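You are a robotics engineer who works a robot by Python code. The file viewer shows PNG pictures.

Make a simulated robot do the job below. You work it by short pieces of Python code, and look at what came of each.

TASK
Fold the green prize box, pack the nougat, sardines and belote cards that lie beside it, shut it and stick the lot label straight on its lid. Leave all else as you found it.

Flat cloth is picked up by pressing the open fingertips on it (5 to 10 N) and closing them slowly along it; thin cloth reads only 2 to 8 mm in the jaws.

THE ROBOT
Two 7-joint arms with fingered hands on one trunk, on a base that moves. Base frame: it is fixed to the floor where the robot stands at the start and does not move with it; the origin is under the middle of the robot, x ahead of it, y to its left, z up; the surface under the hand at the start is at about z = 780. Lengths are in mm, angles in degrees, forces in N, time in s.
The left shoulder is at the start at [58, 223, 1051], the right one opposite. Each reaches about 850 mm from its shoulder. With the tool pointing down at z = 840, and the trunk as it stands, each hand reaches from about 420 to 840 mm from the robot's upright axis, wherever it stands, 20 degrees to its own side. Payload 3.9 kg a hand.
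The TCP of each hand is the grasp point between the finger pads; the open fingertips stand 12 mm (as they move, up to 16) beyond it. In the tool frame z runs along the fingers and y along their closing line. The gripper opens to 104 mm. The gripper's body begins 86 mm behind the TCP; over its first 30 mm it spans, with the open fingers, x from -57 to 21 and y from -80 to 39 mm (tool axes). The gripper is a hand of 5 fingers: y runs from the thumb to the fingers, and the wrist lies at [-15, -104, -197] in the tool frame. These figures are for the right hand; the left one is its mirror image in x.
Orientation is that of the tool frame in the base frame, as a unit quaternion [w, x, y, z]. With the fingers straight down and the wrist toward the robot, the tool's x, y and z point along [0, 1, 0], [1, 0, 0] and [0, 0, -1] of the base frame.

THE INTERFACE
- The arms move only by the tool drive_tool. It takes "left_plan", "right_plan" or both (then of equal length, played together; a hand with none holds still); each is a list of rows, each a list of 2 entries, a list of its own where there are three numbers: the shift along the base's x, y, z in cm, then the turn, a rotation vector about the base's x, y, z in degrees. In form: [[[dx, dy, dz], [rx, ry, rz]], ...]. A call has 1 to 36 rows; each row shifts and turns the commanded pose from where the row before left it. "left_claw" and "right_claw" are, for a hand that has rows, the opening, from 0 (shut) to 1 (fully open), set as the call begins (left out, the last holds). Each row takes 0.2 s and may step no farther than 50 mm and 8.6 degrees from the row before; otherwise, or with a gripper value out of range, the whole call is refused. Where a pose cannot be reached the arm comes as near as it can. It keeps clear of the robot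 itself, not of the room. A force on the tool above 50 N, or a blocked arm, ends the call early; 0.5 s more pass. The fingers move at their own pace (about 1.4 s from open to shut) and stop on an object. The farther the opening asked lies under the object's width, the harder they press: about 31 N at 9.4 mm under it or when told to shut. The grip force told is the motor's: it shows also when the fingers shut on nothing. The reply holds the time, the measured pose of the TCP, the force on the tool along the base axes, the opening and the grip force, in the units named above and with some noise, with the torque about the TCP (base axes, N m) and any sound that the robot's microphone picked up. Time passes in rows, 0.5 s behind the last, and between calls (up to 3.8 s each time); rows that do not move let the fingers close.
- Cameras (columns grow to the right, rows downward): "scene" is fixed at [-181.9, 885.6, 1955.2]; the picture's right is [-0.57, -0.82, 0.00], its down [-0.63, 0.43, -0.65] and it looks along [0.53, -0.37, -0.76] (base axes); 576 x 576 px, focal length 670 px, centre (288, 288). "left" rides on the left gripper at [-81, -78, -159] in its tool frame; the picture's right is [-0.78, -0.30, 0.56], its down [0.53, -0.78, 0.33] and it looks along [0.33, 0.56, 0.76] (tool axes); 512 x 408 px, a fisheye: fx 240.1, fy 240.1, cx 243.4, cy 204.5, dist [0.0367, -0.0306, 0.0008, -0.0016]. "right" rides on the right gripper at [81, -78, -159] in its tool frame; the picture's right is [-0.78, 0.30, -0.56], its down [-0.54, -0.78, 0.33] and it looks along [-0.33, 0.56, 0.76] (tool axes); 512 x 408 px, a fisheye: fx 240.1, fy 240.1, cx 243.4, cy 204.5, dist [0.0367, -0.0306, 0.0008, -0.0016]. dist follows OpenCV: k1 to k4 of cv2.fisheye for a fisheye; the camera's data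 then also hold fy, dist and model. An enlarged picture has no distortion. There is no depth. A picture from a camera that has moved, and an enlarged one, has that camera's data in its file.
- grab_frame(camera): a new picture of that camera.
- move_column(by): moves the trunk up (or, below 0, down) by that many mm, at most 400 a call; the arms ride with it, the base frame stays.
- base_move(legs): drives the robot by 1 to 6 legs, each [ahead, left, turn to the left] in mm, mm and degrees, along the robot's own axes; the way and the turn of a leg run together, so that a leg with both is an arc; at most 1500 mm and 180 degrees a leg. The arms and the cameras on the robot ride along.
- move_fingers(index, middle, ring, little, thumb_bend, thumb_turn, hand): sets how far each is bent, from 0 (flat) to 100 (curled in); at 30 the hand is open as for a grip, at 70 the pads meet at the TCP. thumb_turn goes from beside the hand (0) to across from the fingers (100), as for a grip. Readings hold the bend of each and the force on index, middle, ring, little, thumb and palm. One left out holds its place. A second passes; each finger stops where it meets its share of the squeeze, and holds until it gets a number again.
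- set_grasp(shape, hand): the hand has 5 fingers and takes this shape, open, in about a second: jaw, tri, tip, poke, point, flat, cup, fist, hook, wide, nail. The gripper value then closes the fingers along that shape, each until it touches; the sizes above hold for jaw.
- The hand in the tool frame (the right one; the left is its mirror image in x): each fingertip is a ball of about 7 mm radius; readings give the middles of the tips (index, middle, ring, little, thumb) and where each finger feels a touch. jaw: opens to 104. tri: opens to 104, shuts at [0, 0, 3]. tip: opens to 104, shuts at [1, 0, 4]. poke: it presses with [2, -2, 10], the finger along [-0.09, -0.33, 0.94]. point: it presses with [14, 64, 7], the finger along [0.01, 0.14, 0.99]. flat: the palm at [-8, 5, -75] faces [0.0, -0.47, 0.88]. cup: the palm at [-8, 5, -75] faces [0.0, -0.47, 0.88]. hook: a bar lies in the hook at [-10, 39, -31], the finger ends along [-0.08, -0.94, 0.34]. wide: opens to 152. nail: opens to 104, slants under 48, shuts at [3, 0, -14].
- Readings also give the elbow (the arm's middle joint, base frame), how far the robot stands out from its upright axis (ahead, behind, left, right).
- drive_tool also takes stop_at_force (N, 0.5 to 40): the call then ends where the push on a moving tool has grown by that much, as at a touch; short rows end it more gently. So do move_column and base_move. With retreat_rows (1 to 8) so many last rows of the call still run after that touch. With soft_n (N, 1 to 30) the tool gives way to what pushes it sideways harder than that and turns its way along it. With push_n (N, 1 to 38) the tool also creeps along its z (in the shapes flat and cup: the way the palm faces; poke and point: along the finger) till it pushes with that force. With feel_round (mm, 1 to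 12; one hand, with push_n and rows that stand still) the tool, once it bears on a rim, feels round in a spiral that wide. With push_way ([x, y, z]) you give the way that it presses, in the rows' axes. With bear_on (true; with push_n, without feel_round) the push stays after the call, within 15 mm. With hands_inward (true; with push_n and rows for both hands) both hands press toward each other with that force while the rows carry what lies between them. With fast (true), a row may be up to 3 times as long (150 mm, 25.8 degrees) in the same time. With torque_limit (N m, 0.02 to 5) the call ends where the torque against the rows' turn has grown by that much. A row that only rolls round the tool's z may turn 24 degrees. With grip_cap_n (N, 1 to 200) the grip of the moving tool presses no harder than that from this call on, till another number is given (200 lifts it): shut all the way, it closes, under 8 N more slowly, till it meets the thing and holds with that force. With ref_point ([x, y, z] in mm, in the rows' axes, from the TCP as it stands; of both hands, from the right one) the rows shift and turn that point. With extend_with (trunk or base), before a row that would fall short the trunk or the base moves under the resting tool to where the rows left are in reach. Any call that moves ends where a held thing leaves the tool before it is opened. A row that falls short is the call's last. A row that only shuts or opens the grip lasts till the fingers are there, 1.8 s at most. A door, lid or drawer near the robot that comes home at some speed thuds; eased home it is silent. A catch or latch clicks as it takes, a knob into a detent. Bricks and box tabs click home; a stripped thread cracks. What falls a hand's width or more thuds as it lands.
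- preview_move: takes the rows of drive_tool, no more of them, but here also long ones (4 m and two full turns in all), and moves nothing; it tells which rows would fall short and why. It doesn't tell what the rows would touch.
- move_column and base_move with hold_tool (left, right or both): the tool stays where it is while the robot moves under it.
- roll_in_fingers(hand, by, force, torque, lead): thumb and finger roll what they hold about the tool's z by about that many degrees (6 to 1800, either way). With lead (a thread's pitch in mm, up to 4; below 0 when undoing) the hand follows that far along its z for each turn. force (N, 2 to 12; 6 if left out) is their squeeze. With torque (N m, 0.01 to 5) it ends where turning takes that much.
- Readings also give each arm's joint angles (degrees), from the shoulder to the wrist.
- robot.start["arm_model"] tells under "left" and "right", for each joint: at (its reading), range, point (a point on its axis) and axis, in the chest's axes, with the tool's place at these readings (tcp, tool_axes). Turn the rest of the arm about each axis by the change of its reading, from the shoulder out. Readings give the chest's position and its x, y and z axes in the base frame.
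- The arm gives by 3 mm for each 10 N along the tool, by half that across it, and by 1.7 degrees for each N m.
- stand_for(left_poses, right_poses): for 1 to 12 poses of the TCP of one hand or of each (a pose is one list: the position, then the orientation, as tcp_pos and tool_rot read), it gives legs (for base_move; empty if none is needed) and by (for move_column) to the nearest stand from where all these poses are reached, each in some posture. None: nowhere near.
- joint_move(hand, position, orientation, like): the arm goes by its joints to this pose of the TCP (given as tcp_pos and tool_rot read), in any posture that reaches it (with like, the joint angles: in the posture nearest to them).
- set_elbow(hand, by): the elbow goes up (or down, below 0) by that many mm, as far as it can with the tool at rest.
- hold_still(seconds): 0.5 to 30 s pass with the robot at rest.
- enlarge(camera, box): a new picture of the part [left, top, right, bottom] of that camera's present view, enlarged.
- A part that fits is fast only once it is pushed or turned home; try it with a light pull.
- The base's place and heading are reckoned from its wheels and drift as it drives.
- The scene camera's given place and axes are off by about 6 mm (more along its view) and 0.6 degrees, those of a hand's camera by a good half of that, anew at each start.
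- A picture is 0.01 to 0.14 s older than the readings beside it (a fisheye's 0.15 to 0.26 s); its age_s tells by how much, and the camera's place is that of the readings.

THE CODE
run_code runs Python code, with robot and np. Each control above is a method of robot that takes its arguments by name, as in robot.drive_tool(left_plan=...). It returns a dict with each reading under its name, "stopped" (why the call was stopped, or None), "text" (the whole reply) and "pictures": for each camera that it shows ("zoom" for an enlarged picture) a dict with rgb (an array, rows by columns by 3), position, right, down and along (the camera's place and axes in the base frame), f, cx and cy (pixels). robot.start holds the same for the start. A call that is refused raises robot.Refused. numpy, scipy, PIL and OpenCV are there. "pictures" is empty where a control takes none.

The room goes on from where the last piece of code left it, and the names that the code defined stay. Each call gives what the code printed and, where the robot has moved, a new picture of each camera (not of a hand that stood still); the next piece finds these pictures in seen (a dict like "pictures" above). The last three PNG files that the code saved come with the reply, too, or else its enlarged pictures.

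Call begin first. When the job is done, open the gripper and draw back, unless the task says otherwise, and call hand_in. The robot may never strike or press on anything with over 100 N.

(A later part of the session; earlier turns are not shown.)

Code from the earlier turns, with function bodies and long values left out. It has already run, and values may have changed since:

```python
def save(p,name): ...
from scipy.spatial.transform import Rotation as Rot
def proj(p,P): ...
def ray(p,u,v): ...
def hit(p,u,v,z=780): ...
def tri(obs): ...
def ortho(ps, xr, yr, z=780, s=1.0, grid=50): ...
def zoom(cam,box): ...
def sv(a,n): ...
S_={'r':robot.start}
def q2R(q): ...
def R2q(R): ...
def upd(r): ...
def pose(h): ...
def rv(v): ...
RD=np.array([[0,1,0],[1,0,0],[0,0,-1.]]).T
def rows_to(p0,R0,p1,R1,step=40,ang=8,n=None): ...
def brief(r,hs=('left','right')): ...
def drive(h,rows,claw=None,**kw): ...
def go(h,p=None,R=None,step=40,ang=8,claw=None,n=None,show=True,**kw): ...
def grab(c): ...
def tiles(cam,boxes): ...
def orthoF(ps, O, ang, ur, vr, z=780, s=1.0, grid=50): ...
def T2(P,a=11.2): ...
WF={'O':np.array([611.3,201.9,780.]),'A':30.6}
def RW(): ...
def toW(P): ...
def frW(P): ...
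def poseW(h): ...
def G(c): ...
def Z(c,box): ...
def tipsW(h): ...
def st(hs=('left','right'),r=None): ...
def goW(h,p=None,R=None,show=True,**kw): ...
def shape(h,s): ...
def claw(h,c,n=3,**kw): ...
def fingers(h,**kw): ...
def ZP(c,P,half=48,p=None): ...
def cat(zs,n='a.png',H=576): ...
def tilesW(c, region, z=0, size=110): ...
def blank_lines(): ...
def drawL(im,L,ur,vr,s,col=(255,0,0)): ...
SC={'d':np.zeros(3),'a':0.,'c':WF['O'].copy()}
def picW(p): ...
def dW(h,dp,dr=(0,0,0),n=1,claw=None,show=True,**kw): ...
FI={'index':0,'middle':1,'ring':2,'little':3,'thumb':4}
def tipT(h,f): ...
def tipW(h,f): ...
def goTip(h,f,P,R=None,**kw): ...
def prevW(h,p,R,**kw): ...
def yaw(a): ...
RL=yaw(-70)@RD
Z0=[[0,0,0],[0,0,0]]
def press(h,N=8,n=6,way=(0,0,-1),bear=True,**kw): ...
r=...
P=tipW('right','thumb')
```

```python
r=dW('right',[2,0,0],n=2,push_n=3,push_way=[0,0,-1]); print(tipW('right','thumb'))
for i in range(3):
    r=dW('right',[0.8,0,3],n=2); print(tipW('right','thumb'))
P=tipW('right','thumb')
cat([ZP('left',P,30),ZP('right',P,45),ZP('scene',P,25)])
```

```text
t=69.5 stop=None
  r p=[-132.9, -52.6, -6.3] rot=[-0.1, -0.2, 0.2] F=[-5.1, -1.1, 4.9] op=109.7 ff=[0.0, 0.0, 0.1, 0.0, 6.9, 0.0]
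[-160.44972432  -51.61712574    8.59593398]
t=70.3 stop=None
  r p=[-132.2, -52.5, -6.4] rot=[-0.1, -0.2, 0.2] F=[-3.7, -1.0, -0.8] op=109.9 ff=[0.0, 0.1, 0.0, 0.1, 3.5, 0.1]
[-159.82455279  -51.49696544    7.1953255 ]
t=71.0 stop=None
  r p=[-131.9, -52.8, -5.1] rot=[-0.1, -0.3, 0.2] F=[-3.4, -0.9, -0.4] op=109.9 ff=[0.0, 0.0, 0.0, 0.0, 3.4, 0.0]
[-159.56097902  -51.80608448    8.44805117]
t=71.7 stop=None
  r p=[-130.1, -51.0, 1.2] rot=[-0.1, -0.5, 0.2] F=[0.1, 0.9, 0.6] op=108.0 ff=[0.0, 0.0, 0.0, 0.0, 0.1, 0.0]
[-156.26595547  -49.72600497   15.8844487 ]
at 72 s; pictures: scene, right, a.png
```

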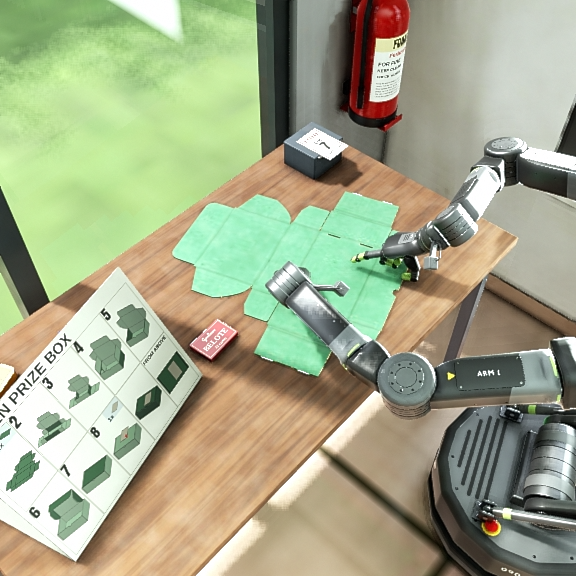

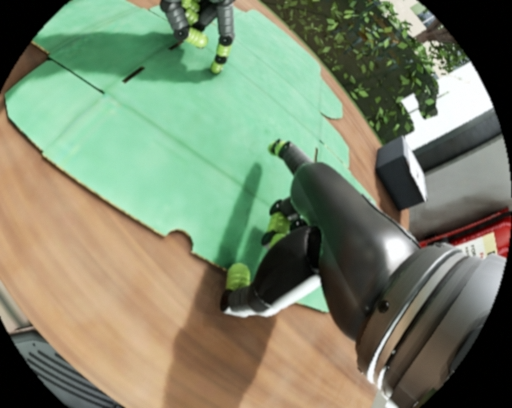

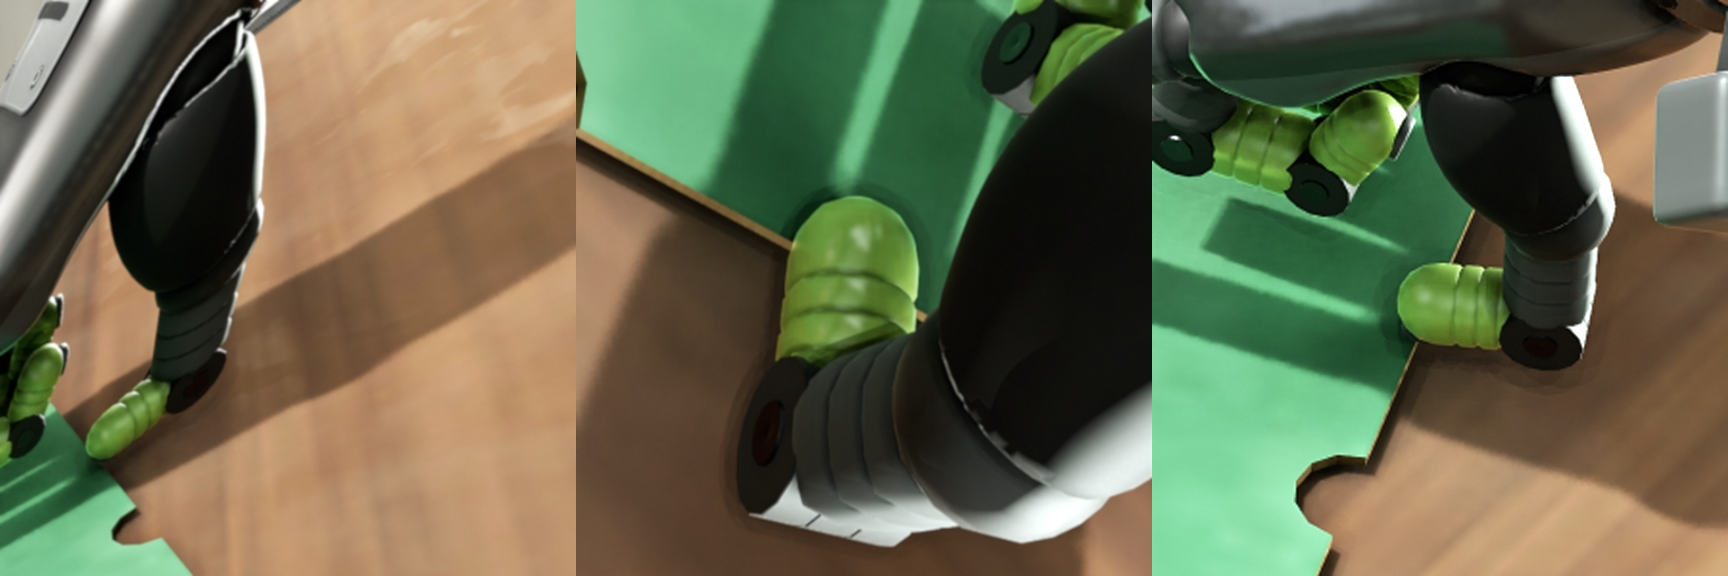

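```python
dW('right',[-10,0,60],n=3); dW('left',[0,0,100],n=4)
shape('left','jaw'); shape('right','jaw')
goW('right',[-100,-180,200],RD)
goW('left',[-100,250,220],RD)
prevW('left',[-560,600,250],yaw(100)@RD)
print(robot.preview_move(left_plan=rows_to(*pose('left'),frW([-330,480,250]),RW()@yaw(55)@RD)+rows_to(frW([-330,480,250]),RW()@yaw(55)@RD,frW([-620,620,250]),RW()@yaw(120)@RD))['text'])
```

```text
t=72.8 stop=None
  r p=[-139.9, -51.4, 60.6] rot=[-0.3, -0.4, 0.0] F=[-0.1, 0.3, 0.0] op=108.0 ff=[0.0, 0.0, 0.0, 0.1, 0.0, 0.0]
t=74.3 stop=None
  l p=[33.7, 123.2, 101.4] rot=[-0.4, -0.2, -70.0] F=[-0.1, 0.6, 0.2] op=0.0 ff=[0.0, 0.0, 0.0, 0.0, 0.0, 0.1]
t=78.5 stop=None
  r p=[-97.7, -179.0, 198.8] rot=[-0.3, -0.0, 0.3] F=[0.5, 0.5, 0.2] op=101.5 ff=[0.0, 0.0, 0.1, 0.0, 0.0, 0.0]
t=81.0 stop=None
  l p=[-100.6, 249.9, 219.1] rot=[0.3, 0.4, -0.1] F=[-0.2, -0.3, 0.5] op=103.6 ff=[0.0, 0.1, 0.0, 0.0, 0.0, 0.0]
left hand would fall short: row 7, 8, 9, 10, 11, 12, 13, 14, 15 (row 7: joint 6 at its end (1 is at the shoulder); short by 27.0 mm and 5.0 degrees; another posture of the arm reaches the last pose; with extend_with the robot looks for a place from which the rows are in reach)
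left 
left hand would fall short: row 18 (row 18: joint 2, 6 at its end (1 is at the shoulder); short by 16.0 mm and 3.0 degrees; another posture of the arm reaches the last pose; with extend_with the robot looks for a place from which the rows are in reach)
left fingertips at the last pose, as now bent (base frame): [[-297.0, 444.0, 1026.0], [-306.0, 429.0, 1025.0], [-315.0, 416.0, 1029.0], [-320.0, 400.0, 1048.0], [-196.0, 383.0, 1027.0]]
at 81 s; pictures: scene, right, left
```

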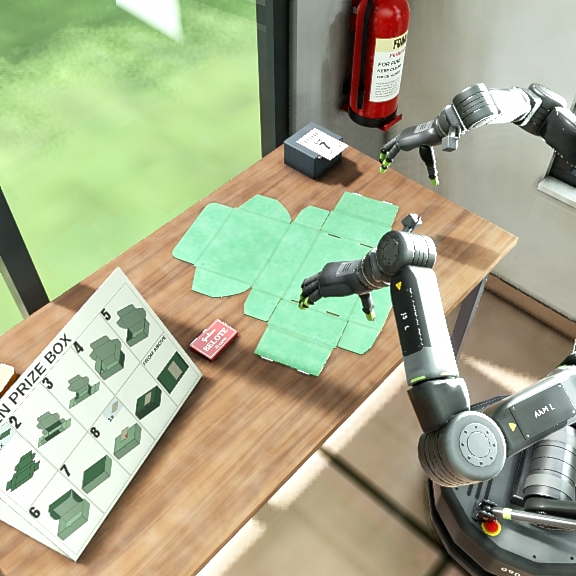

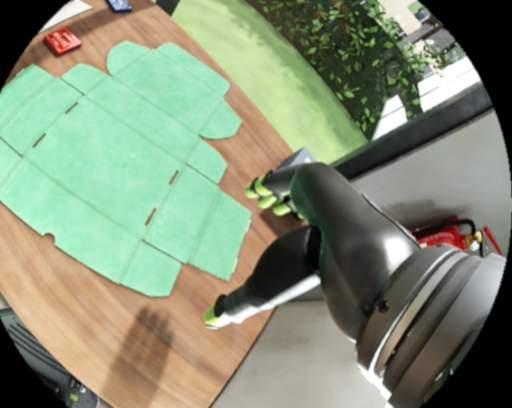

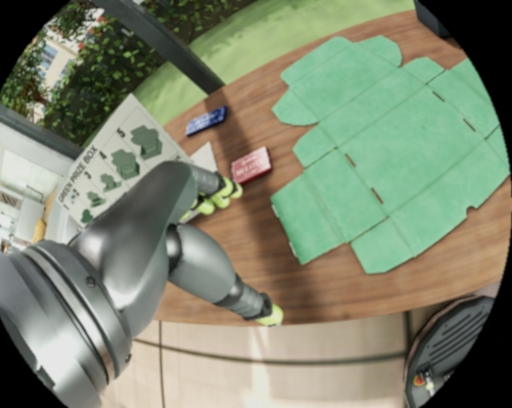

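```python
goW('left',[-330,480,250],yaw(55)@RD)
goW('left',[-560,600,250],yaw(108)@RD)
p=G('left')
sv(ortho(p,(-2200,200),(-1200,1200),z=-780,s=0.35,grid=200),'a.png')
```

```text
t=84.4 stop=None
  l p=[-329.0, 479.9, 248.9] rot=[-0.3, 0.3, 54.9] F=[-0.5, -0.3, 0.6] op=103.6 ff=[0.0, 0.0, 0.1, 0.0, 0.1, 0.0]
t=86.9 stop=None
  l p=[-560.0, 601.2, 249.3] rot=[0.5, -0.0, 107.9] F=[0.8, -0.1, 0.0] op=103.6 ff=[0.0, 0.0, 0.1, 0.0, 0.0, 0.0]
at 87 s; pictures: scene, left, a.png
```

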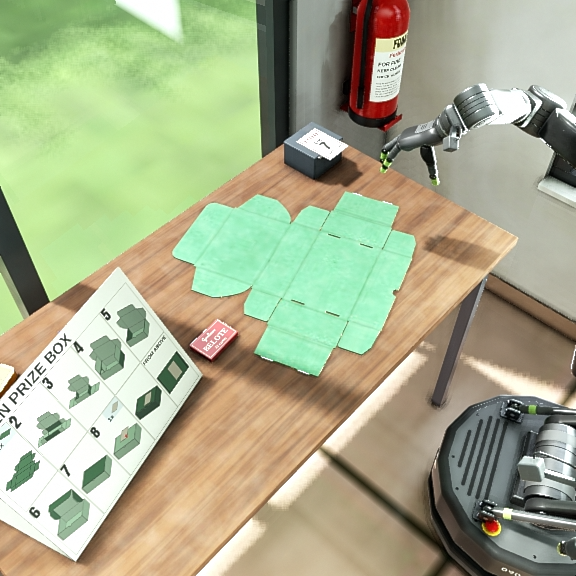

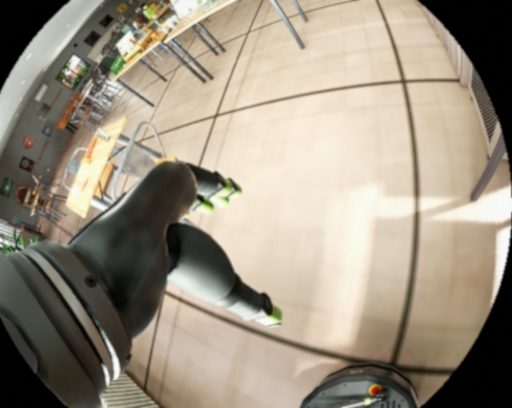

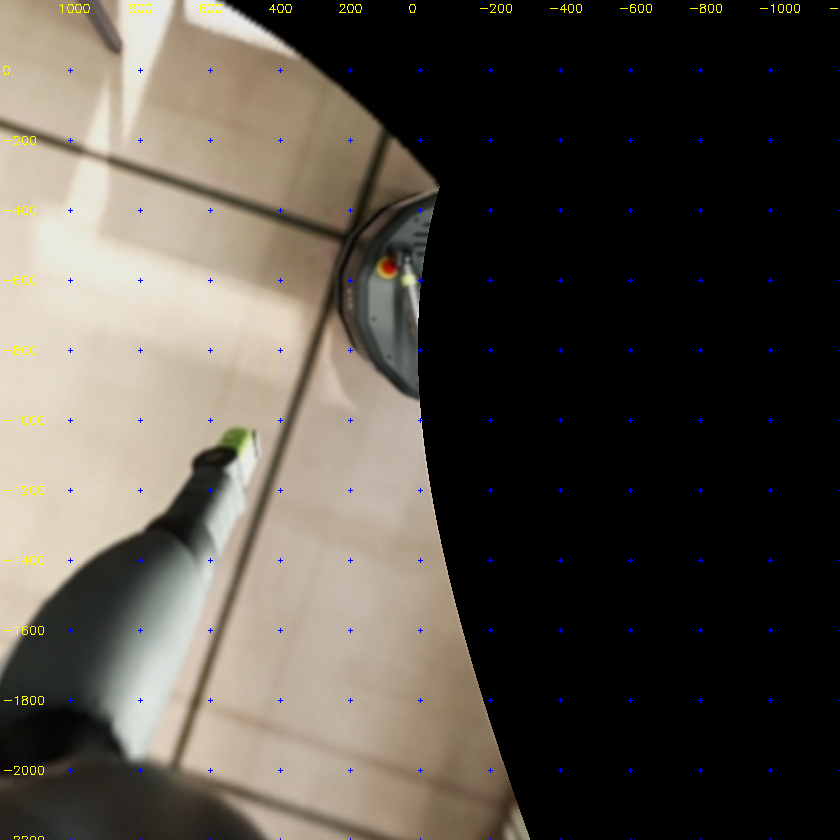

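```python
goW('left',[-330,480,250],yaw(55)@RD)
goW('left',[-200,300,220],RD)
goW('right',[-10,-10,40],RD)
dW('right',[0,0,-35],n=18,stop_at_force=2)
press('right',8,n=5,bear=False); print(tipsW('right').round(1))
r=dW('right',[-60,10,0],n=10,push_n=8,push_way=[0,0,-1])
reg=((-350,400),(-350,400))
im=ortho(tilesW('scene',reg,size=140),*reg,z=1,s=1.2,grid=50)
sv(drawL(im,blank_lines(),*reg,1.2),'a.png')
```

```text
t=88.7 stop=None
  l p=[-330.4, 481.4, 252.1] rot=[-0.1, -0.1, 55.1] F=[-0.2, -0.2, -0.1] op=103.6 ff=[0.0, 0.2, 0.0, 0.1, 0.0, 0.0]
t=91.4 stop=None
  l p=[-201.6, 298.4, 220.3] rot=[0.1, -0.2, 0.0] F=[-0.6, -0.7, 0.2] op=103.6 ff=[0.0, 0.0, 0.1, 0.0, 0.0, 0.0]
t=93.6 stop=None
  r p=[-13.7, -10.3, 41.9] rot=[-0.0, -0.2, -0.4] F=[-0.2, 0.7, -0.3] op=101.5 ff=[0.1, 0.0, 0.0, 0.0, 0.0, 0.1]
t=97.4 stop=stopped in row 17 (right hand): the force on the tool changed by as much as was asked; the commanded pose now lies on the row's line, as far along as the tool got
  r p=[-11.1, -10.0, 14.1] rot=[-0.2, -0.3, -0.4] F=[-0.3, 1.0, 1.1] op=101.4 ff=[0.1, 1.0, 0.1, 0.0, 0.1, 0.0]
t=98.7 stop=None
  r p=[-11.3, -9.9, 12.4] rot=[0.3, -0.8, -0.4] F=[-1.3, -0.6, 5.7] op=100.6 ff=[0.0, 5.7, 0.0, 0.0, 0.3, 0.0]
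[[ 47.5  -3.8  10.4]
 [ 47.8 -21.2  10.3]
 [ 48.8 -38.3  13. ]
 [ 45.3 -53.1  31.7]
 [-71.2  -8.5  10.4]]
t=101.2 stop=None
  r p=[-68.4, 0.2, 12.9] rot=[0.4, -1.4, -0.4] F=[2.6, -0.1, 9.5] op=96.6 ff=[0.0, 8.2, 0.0, 0.0, 0.3, 0.0]
at 101 s; pictures: scene, right, left, a.png
```

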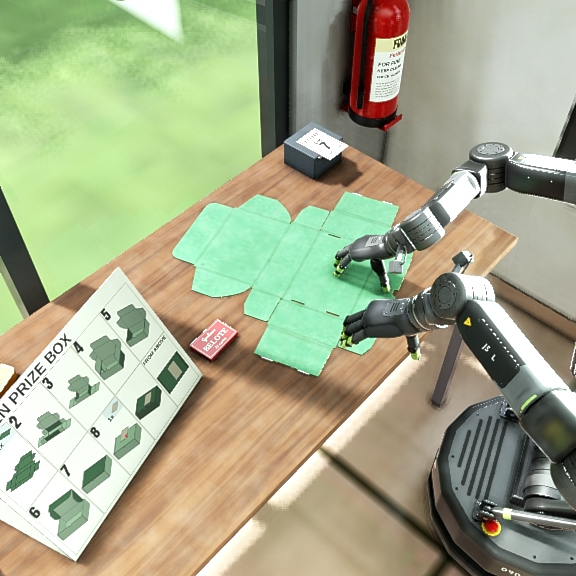

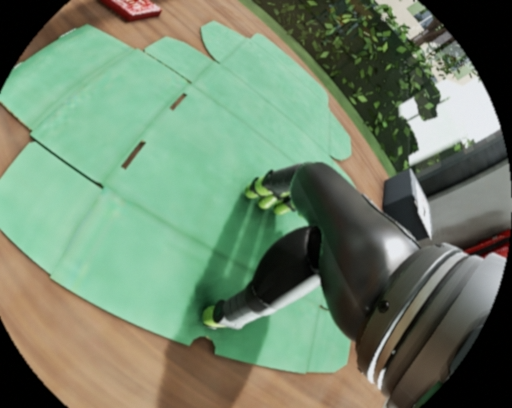

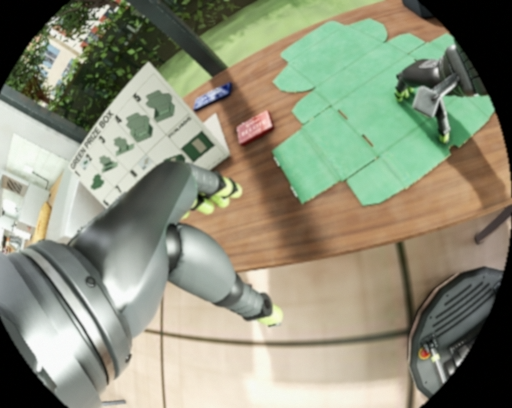

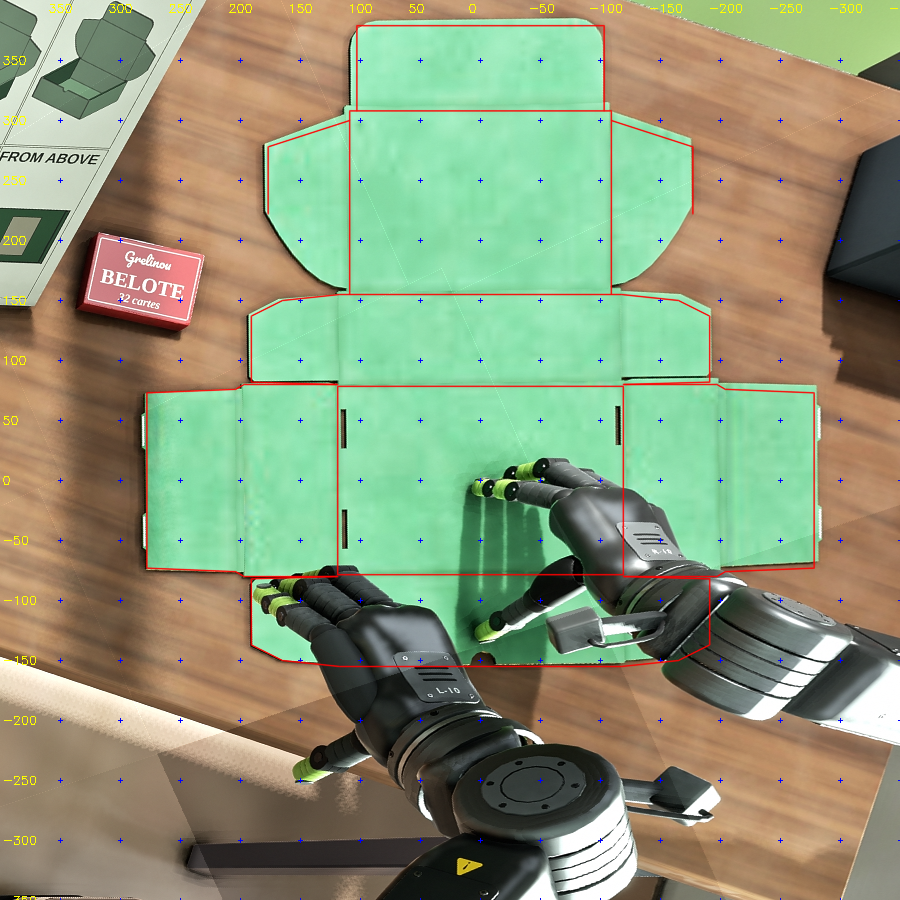

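```python
dW('right',[0,0,25],n=2)
shape('right','wide'); upd(robot.hold_still(seconds=1.0))
print(S_['r']['right_fingertips'])
goW('right',[25,-10,25],RD)
dW('right',[0,0,-40],n=18,stop_at_force=2)
press('right',8,n=6,bear=False); print(tipsW('right').round(1))
r=dW('right',[-50,10,0],n=10,push_n=8,push_way=[0,0,-1])
print(tipsW('right').round(1))
im=ortho(tilesW('scene',reg,size=140),*reg,z=1,s=1.2,grid=50)
sv(drawL(im,blank_lines(),*reg,1.2),'a.png')
```

```text
t=102.0 stop=None
  r p=[-70.7, -1.2, 32.7] rot=[0.4, -0.2, -0.4] F=[-0.4, 0.0, 0.2] op=96.5 ff=[0.1, 0.1, 0.1, 0.1, 0.0, 0.0]
[[6.0, 82.6, -13.3], [-10.9, 83.2, -13.0], [-27.7, 84.2, -17.4], [-45.0, 75.9, -35.2], [-1.0, -82.5, -14.9]]
t=105.2 stop=None
  r p=[22.3, -9.7, 25.4] rot=[-0.3, -0.2, 0.1] F=[-0.2, 0.4, 0.0] op=151.8 ff=[0.1, 0.0, 0.0, 0.0, 0.1, 0.0]
t=108.8 stop=stopped in row 16 (right hand): the force on the tool changed by as much as was asked; the commanded pose now lies on the row's line, as far along as the tool got
  r p=[24.0, -8.8, -4.8] rot=[-0.4, -0.2, 0.0] F=[0.0, 0.2, 1.4] op=151.9 ff=[0.1, 0.9, 0.1, 0.1, 0.0, 0.1]
t=110.3 stop=None
  r p=[25.0, -8.3, -4.4] rot=[-0.1, -0.7, 0.2] F=[-0.1, -1.1, 9.4] op=151.9 ff=[0.1, 5.4, 0.1, 0.0, 3.7, 0.0]
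[[107.4  -2.    9.9]
 [109.3 -19.5  11. ]
 [109.1 -35.7  14.1]
 [101.2 -53.3  32.9]
 [-59.7  -8.1   9.4]]
t=112.8 stop=None
  r p=[-24.2, 0.5, -5.4] rot=[-0.1, -0.6, 0.2] F=[2.2, 0.0, 8.9] op=151.8 ff=[0.0, 5.2, 0.1, 0.1, 2.7, 0.0]
[[  58.2    6.8    8.7]
 [  60.1  -10.6    9.8]
 [  59.9  -26.8   12.9]
 [  52.1  -44.4   31.6]
 [-108.8    0.8    8.7]]
at 113 s; pictures: scene, right, a.png
```

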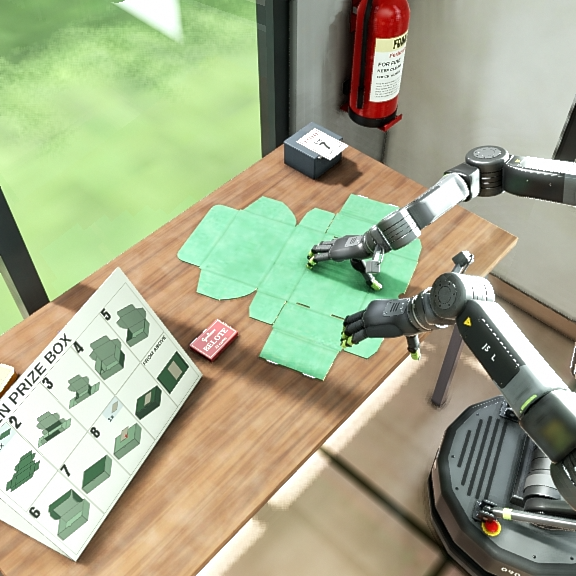

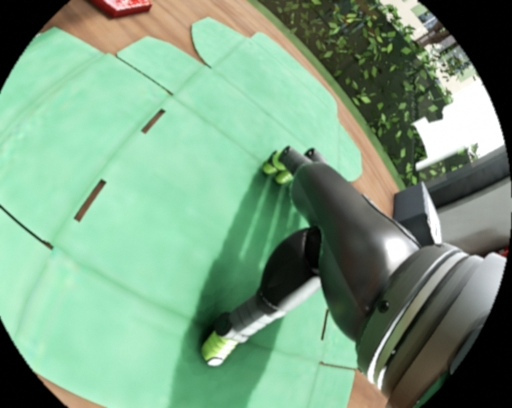

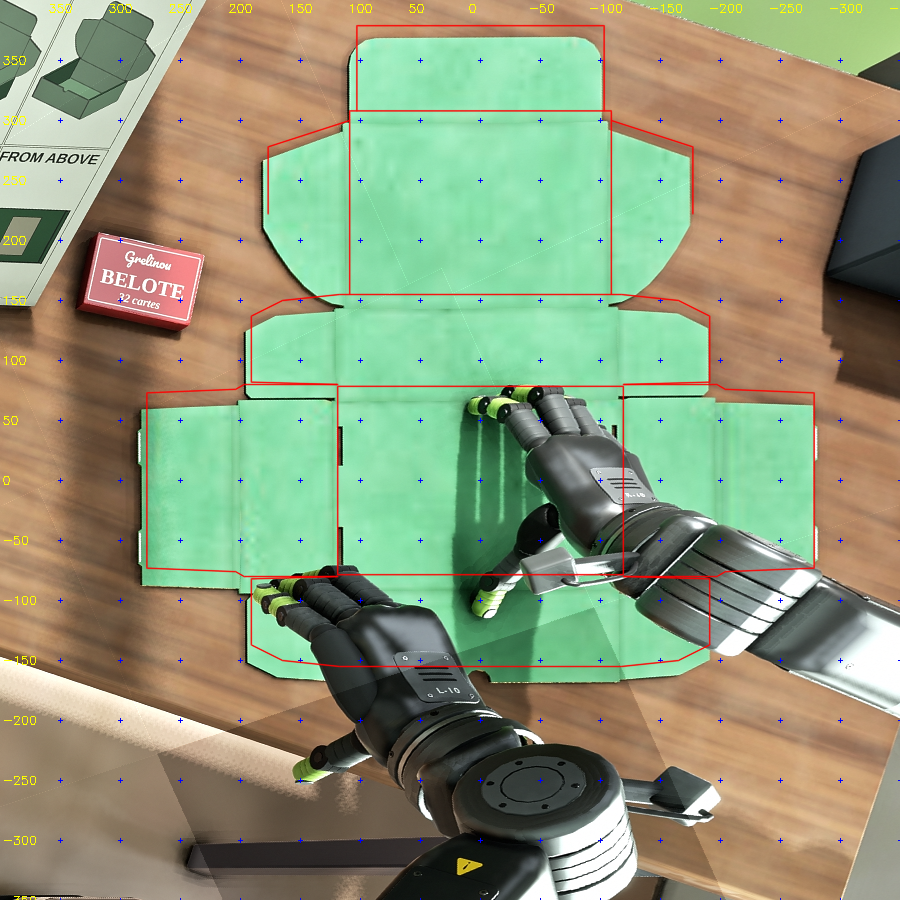

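```python
dW('right',[0,0,25],n=2)
shape('right','flat'); upd(robot.hold_still(seconds=1.0))
print(S_['r']['right_fingertips'])
Rf=rv([0,-15,0])@RD
goTip('right','middle',[90,-10,30],Rf)
print(tipsW('right').round(1))
dW('right',[0,0,-30],n=15,stop_at_force=2)
press('right',6,n=6,bear=False); print(tipsW('right').round(1))
for i in range(4):
    r=dW('right',[-10,2,0],n=3,push_n=6,push_way=[0,0,-1])
print(tipsW('right').round(1))
im=ortho(tilesW('scene',reg,size=140),*reg,z=1,s=1.2,grid=50)
sv(drawL(im,blank_lines(),*reg,1.2),'a.png')
```

```text
t=113.7 stop=None
  r p=[-27.4, 2.3, 15.3] rot=[-0.3, -0.2, 0.0] F=[-0.9, 0.1, -0.8] op=151.7 ff=[0.0, 0.0, 0.1, 0.1, 0.1, 0.1]
[[12.0, 95.6, -24.9], [-10.4, 105.7, -19.0], [-33.0, 96.9, -23.9], [-55.2, 74.9, -35.7], [40.7, 55.7, -47.5]]
t=116.6 stop=None
  r p=[-4.7, 0.1, -16.2] rot=[0.2, -14.9, 0.2] F=[-0.3, -0.4, 0.5] op=96.0 ff=[0.1, 0.0, 0.0, 0.1, 0.1, 0.1]
[[ 81.3  12.2  32.4]
 [ 92.6 -10.2  29.2]
 [ 82.9 -32.8  31.6]
 [ 58.7 -55.1  37.3]
 [ 38.1  41.1  43.7]]
t=119.9 stop=stopped in row 14 (right hand): the force on the tool changed by as much as was asked; the commanded pose now lies on the row's line, as far along as the tool got
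  r p=[-5.3, -2.2, -38.3] rot=[0.1, -15.1, 0.1] F=[-0.6, -0.4, 2.1] op=96.0 ff=[0.1, 1.5, 0.0, 0.1, 0.1, 0.1]
t=121.7 stop=None
  r p=[-4.7, -2.2, -41.4] rot=[0.0, -15.6, -0.1] F=[-0.9, -0.9, 5.8] op=96.0 ff=[0.8, 4.1, 0.6, 0.0, 0.0, 0.1]
[[ 80.6   9.7   8.4]
 [ 93.2 -13.1   7.1]
 [ 82.6 -34.9   8.6]
 [ 57.7 -57.5  13.2]
 [ 37.4  38.8  18.9]]
t=122.8 stop=None
  r p=[-14.7, -0.2, -41.0] rot=[0.1, -15.8, 0.1] F=[0.9, -0.2, 6.1] op=0.0 ff=[0.5, 4.9, 0.4, 0.1, 0.1, 0.0]
t=124.0 stop=None
  r p=[-23.6, 2.8, -41.0] rot=[0.2, -15.8, -0.1] F=[1.4, -0.4, 6.5] op=96.1 ff=[1.1, 5.0, 0.5, 0.1, 0.0, 0.0]
t=125.1 stop=None
  r p=[-32.8, 3.2, -40.2] rot=[0.1, -15.8, 0.1] F=[2.1, -0.5, 6.5] op=0.0 ff=[0.5, 5.3, 0.1, 0.1, 0.0, 0.1]
t=126.3 stop=None
  r p=[-43.4, 6.4, -40.5] rot=[0.2, -15.7, -0.1] F=[2.2, 0.2, 5.4] op=0.0 ff=[0.3, 5.1, 0.2, 0.0, 0.0, 0.1]
[[ 42.1  18.7   9. ]
 [ 53.5  -5.3   6.2]
 [ 44.2 -26.4   9.1]
 [ 19.  -49.   13.9]
 [ -1.3  47.3  20. ]]
at 126 s; pictures: scene, right, a.png
```

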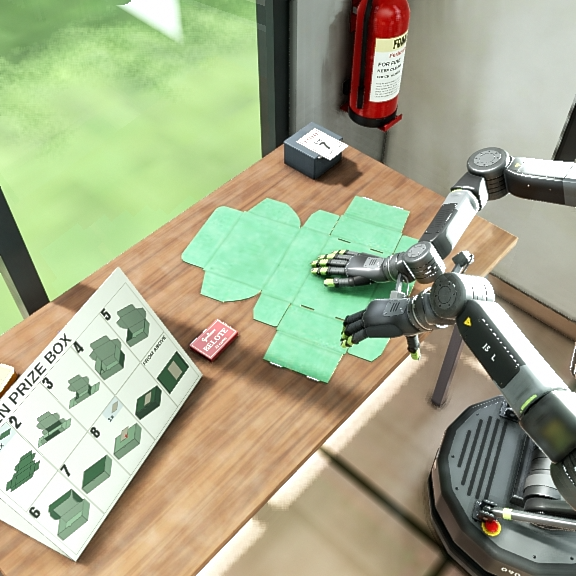

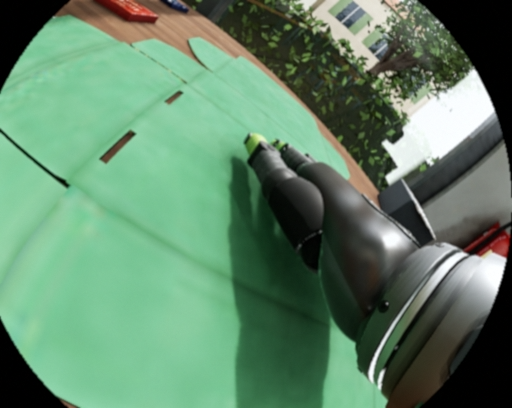

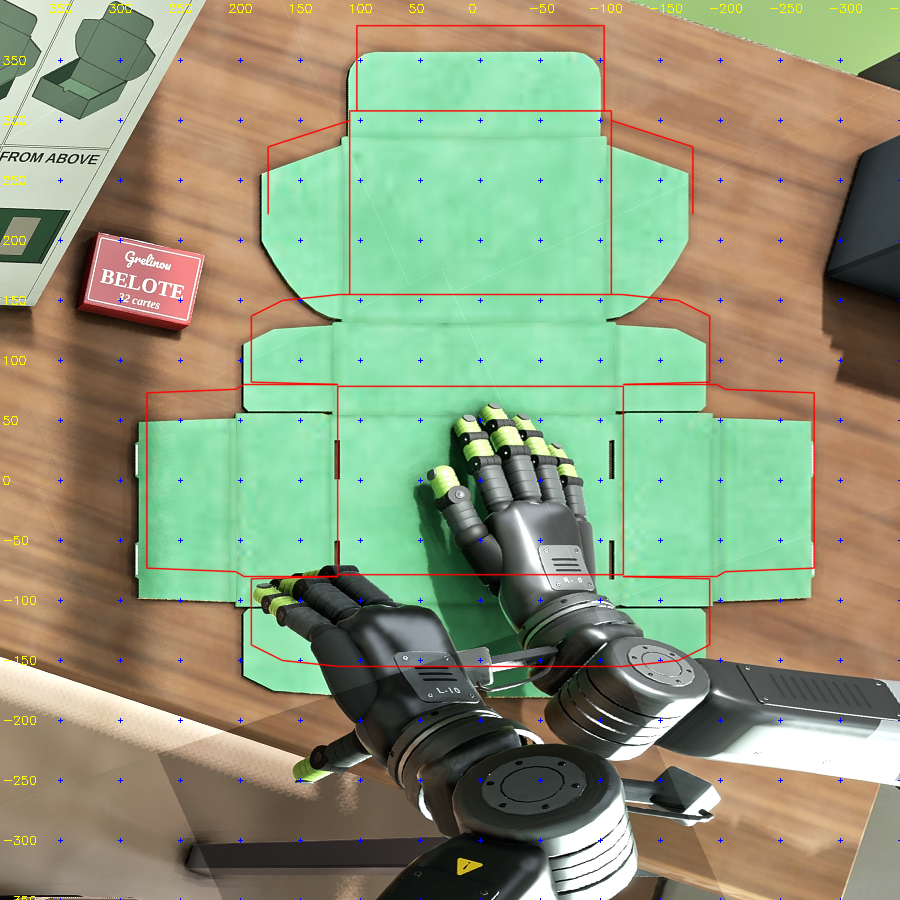

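```python
dW('right',[0,0,70],n=3)
goW('right',[0,-200,120],RD)
shape('right','point'); shape('left','point'); upd(robot.hold_still(seconds=0.7))
def meas(cams=('scene',),reg=((-350,400),(-350,400)),s=1.2,z=1,C=None,n='a.png',grid=50,size=140):
    ims=[]
    for c in cams:
        im=ortho(tilesW(c,reg,z=z,size=size),*reg,z=z,s=s,grid=grid)
        if C is not None:
            M=rv([0,0,C[2]])[:2,:2]
            drawL(im,[[M@np.array(q)+C[:2] for q in l] for l in blank_lines()],*reg,s)
        ims.append(im)
    sv(np.hstack(ims),n)
goTip('left','index',[68,207,25],RD); goTip('right','index',[68,-197,25],RD)
print(tipW('left','index'),tipW('right','index'))
cat([ZP('left',tipW('left','index')-[0,0,20],50),ZP('right',tipW('right','index')-[0,0,20],50)],'b.png')
meas(C=np.array([-23,5,0]))
```

```text
t=127.3 stop=None
  r p=[-47.2, 6.8, 26.0] rot=[0.1, -14.9, -0.1] F=[-0.1, -0.7, -0.2] op=0.0 ff=[0.0, 0.0, 0.1, 0.0, 0.0, 0.0]
t=129.0 stop=None
  r p=[1.2, -198.5, 119.7] rot=[0.5, -0.1, 0.4] F=[-1.0, 0.0, -0.2] op=0.0 ff=[0.0, 0.0, 0.1, 0.1, 0.0, 0.1]
t=134.3 stop=None
  l p=[7.5, 218.5, 27.4] rot=[0.1, 0.1, 0.1] F=[0.2, 1.2, 0.4] op=0.0 ff=[0.0, 0.1, 0.0, 0.1, 0.1, 0.1]
t=136.0 stop=None
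  r p=[9.1, -214.3, 24.0] rot=[-0.1, 0.4, -0.1] F=[1.0, 0.1, -0.7] op=0.0 ff=[0.0, 0.0, 0.0, 0.0, 0.0, 0.0]
[ 67.18665006 205.71408733  23.19123053] [  71.0421617  -199.77967482   23.79802543]
at 136 s; pictures: scene, right, left, b.png, a.png
```

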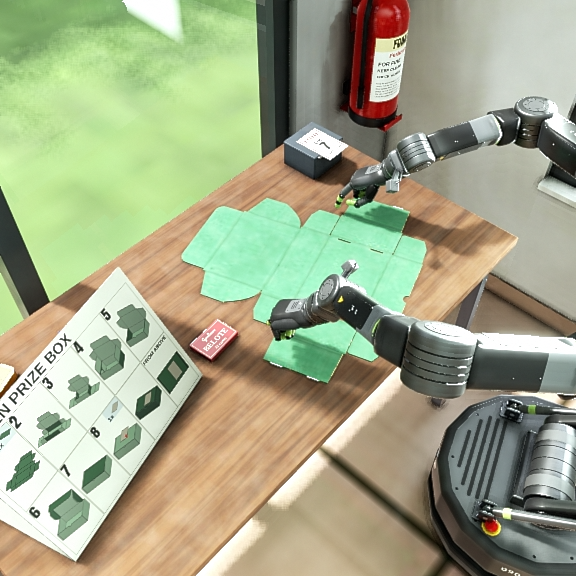

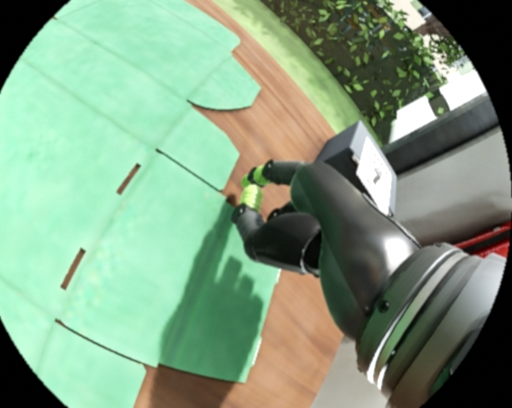

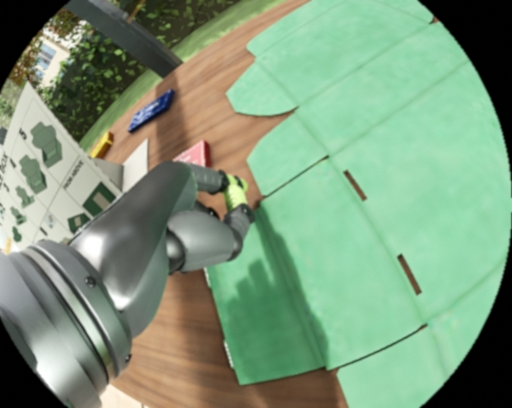

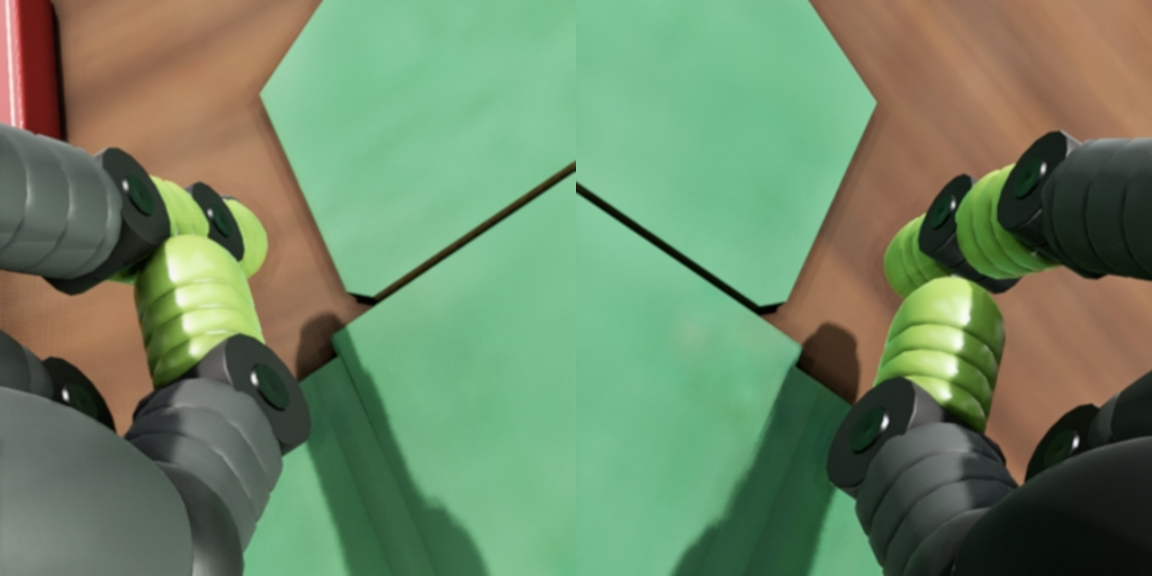

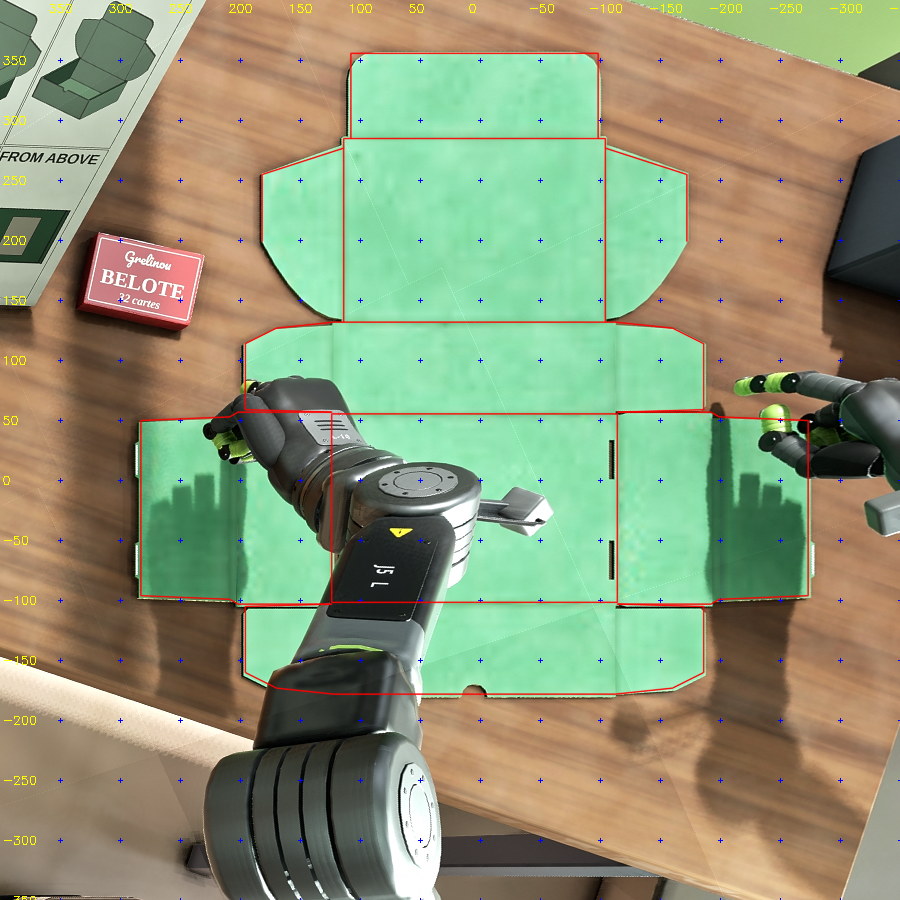

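```python
def rowsW(path):
    rows=[]
    for (p0,R0),(p1,R1) in zip(path[:-1],path[1:]):
        dr=np.degrees(Rot.from_matrix(R1@R0.T).as_rotvec())
        rows.append([(RW()@(np.asarray(p1,float)-p0)/10).tolist(),(RW()@dr).tolist()])
    return rows
def both(L,R,**kw):
    r=upd(robot.drive_tool(left_plan=L,right_plan=R,**kw)); st(); return r
for h in ('left','right'):
    dW(h,[0,0,-22],n=12,stop_at_force=1.5); print(tipW(h,'index'))
def boxpath(tip0,C0,C1,loc,n):
    out=[]
    for t in np.linspace(0,1,n+1):
        C=np.array(C0)*(1-t)+np.array(C1)*t
        q=yaw(C[2])@np.array([loc[0],loc[1],0])+[C[0],C[1],0]
        out.append(q)
    return out
C0=[-23,5,0]; C1=[-130,15,-18]
rows={}
for h,s in (('left',1),('right',-1)):
    t0=tipW(h,'index')*[1,1,0]
    pts=[t0]+boxpath(t0,C0,C1,(85.5,197*s),24)
    rows[h]=rowsW([(q,np.eye(3)) for q in pts])
both(rows['left'],rows['right'],push_n=1.5,push_way=[0,0,-1])
print(tipW('left','index'),tipW('right','index'))
meas(C=np.array(C1))
```

```text
t=139.1 stop=stopped in row 12 (left hand): the force on the tool changed by as much as was asked; the commanded pose now lies on the row's line, as far along as the tool got
  l p=[9.5, 220.2, 6.3] rot=[0.1, -0.1, 0.1] F=[0.6, 0.4, 1.1] op=96.2 ff=[0.0, 0.0, 0.0, 0.0, 0.0, 0.0]
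[ 72.47373832 206.09614318   7.29616275]
t=142.1 stop=stopped in row 12 (right hand): the force on the tool changed by as much as was asked; the commanded pose now lies on the row's line, as far along as the tool got
  r p=[7.2, -213.8, 6.1] rot=[-0.0, 0.3, -0.1] F=[-0.2, -0.2, 0.9] op=95.9 ff=[1.3, 0.0, 0.1, 0.0, 0.0, 0.0]
[  70.21113805 -200.39040719    6.41571085]
t=147.6 stop=None
  l p=[-48.3, 188.6, 8.1] rot=[0.1, -0.5, 0.3] F=[-0.7, 0.3, 2.0] op=0.0 ff=[1.6, 0.0, 0.0, 0.0, 0.0, 0.0]
  r p=[-172.8, -212.7, 5.6] rot=[-0.0, 0.3, -0.2] F=[-0.5, -0.3, 1.9] op=95.9 ff=[1.5, 0.0, 0.0, 0.0, 0.0, 0.1]
[ 14.74085103 175.31092955   8.37317986] [-111.90795721 -199.90968764    5.72573984]
at 148 s; pictures: scene, right, left, a.png
```

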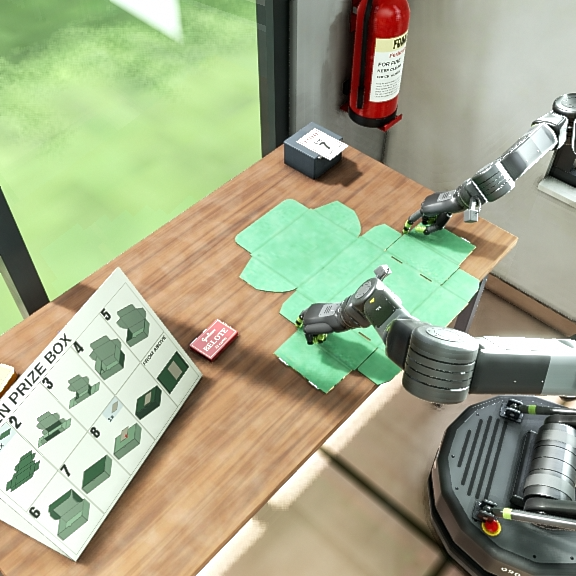

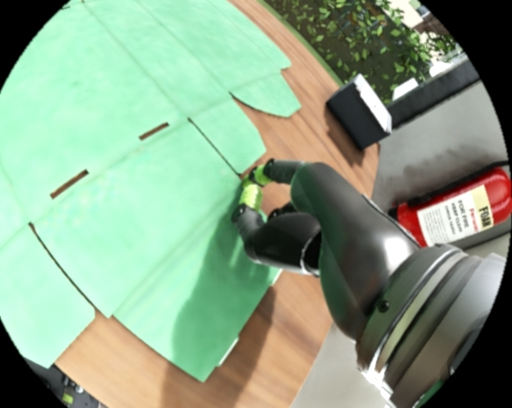

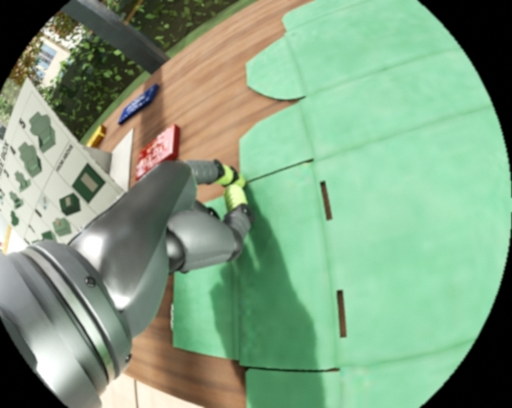

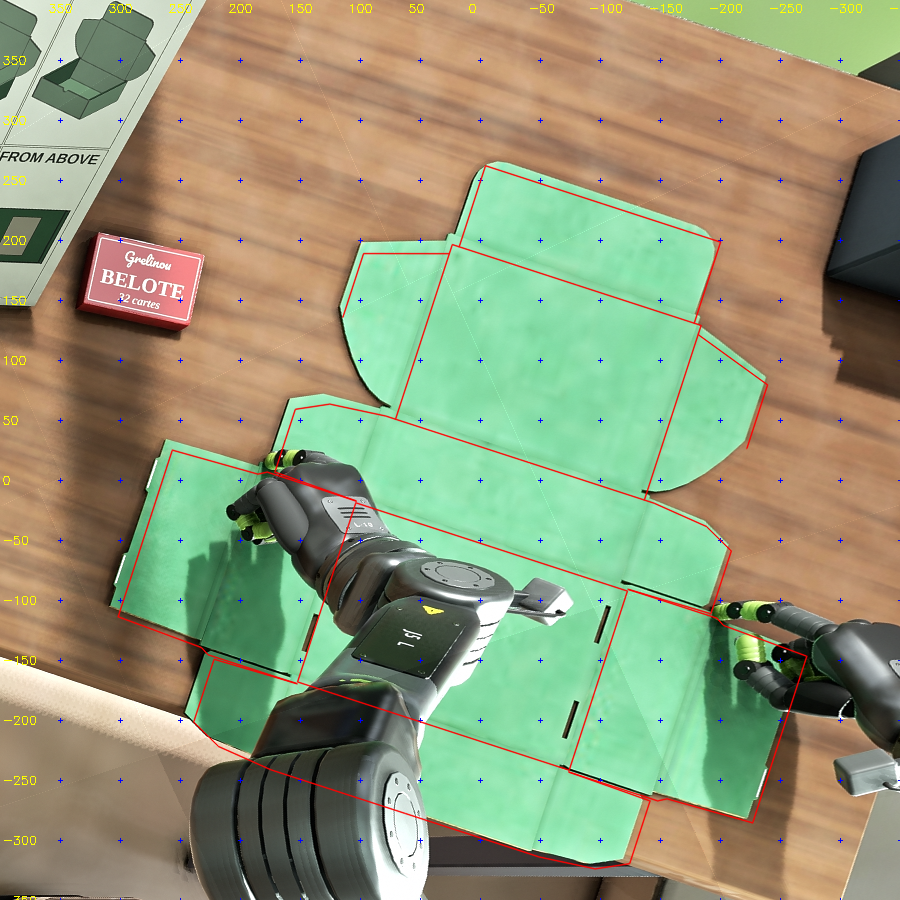

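```python
dW('left',[0,0,150],n=4); dW('right',[0,0,150],n=4)
def robW():
    x,y,h=S_['r']['robot x, y, heading']; p=toW([x,y,780]); return np.array([p[0],p[1],h-WF['A']])
def baseTo(u,v,a):
    c=robW(); d=yaw(-c[2])@np.array([u-c[0],v-c[1],0]); legs=[]
    if np.hypot(d[0],d[1])>2: legs.append([float(d[0]),float(d[1]),0])
    if abs(a-c[2])>0.3: legs.append([0,0,float(a-c[2])])
    r=upd(robot.base_move(legs=legs)); print(r['stopped'],robW().round(1)); return r
print(robW())
baseTo(-788,240,-18.4)
def reframe(u,v,a):
    WF['O']=frW([u,v,0]); WF['A']+=a
reframe(-125,20,-18.4)
st(); print(robW())
goW('left',[-60,170,200],RD); goW('right',[-60,-170,200],RD)
meas(('left','right'),reg=((-200,200),(-300,300)),s=1.3,C=np.array([0,0,0]),grid=0,size=110)
```

```text
t=149.0 stop=None
  l p=[-53.3, 188.0, 155.6] rot=[0.1, -0.2, 0.2] F=[0.9, -0.2, 0.0] op=96.2 ff=[0.1, 0.0, 0.1, 0.0, 0.0, 0.1]
t=150.3 stop=None
  r p=[-174.2, -210.8, 154.7] rot=[-0.1, 0.5, -0.2] F=[-0.5, 0.3, 0.3] op=0.1 ff=[0.1, 0.0, 0.1, 0.0, 0.0, 0.0]
[-616.39463798    1.66673069    0.        ]
None [-791.7  240.5  -18.9]
t=153.5 stop=None
  l p=[-133.9, 178.3, 155.7] rot=[0.1, -0.1, -0.5] F=[0.0, 0.9, 0.3] op=96.2 ff=[0.0, 0.0, 0.1, 0.0, 0.0, 0.0]
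  r p=[-258.3, -218.4, 154.3] rot=[0.0, 0.3, -0.7] F=[0.1, 0.9, -0.3] op=0.1 ff=[0.1, 0.0, 0.1, 0.0, 0.0, 0.0]
[-7.02173199e+02 -1.23090769e+00 -5.00000000e-01]
t=155.3 stop=None
  l p=[-58.9, 170.5, 199.1] rot=[0.1, 0.1, -0.0] F=[-0.0, 0.3, 0.6] op=96.2 ff=[0.0, 0.0, 0.1, 0.0, 0.0, 0.0]
t=157.1 stop=None
  r p=[-57.7, -170.0, 201.4] rot=[0.0, 0.2, -0.2] F=[-0.3, -0.1, 0.9] op=0.1 ff=[0.1, 0.1, 0.0, 0.0, 0.0, 0.1]
at 157 s; pictures: scene, right, left, a.png
```

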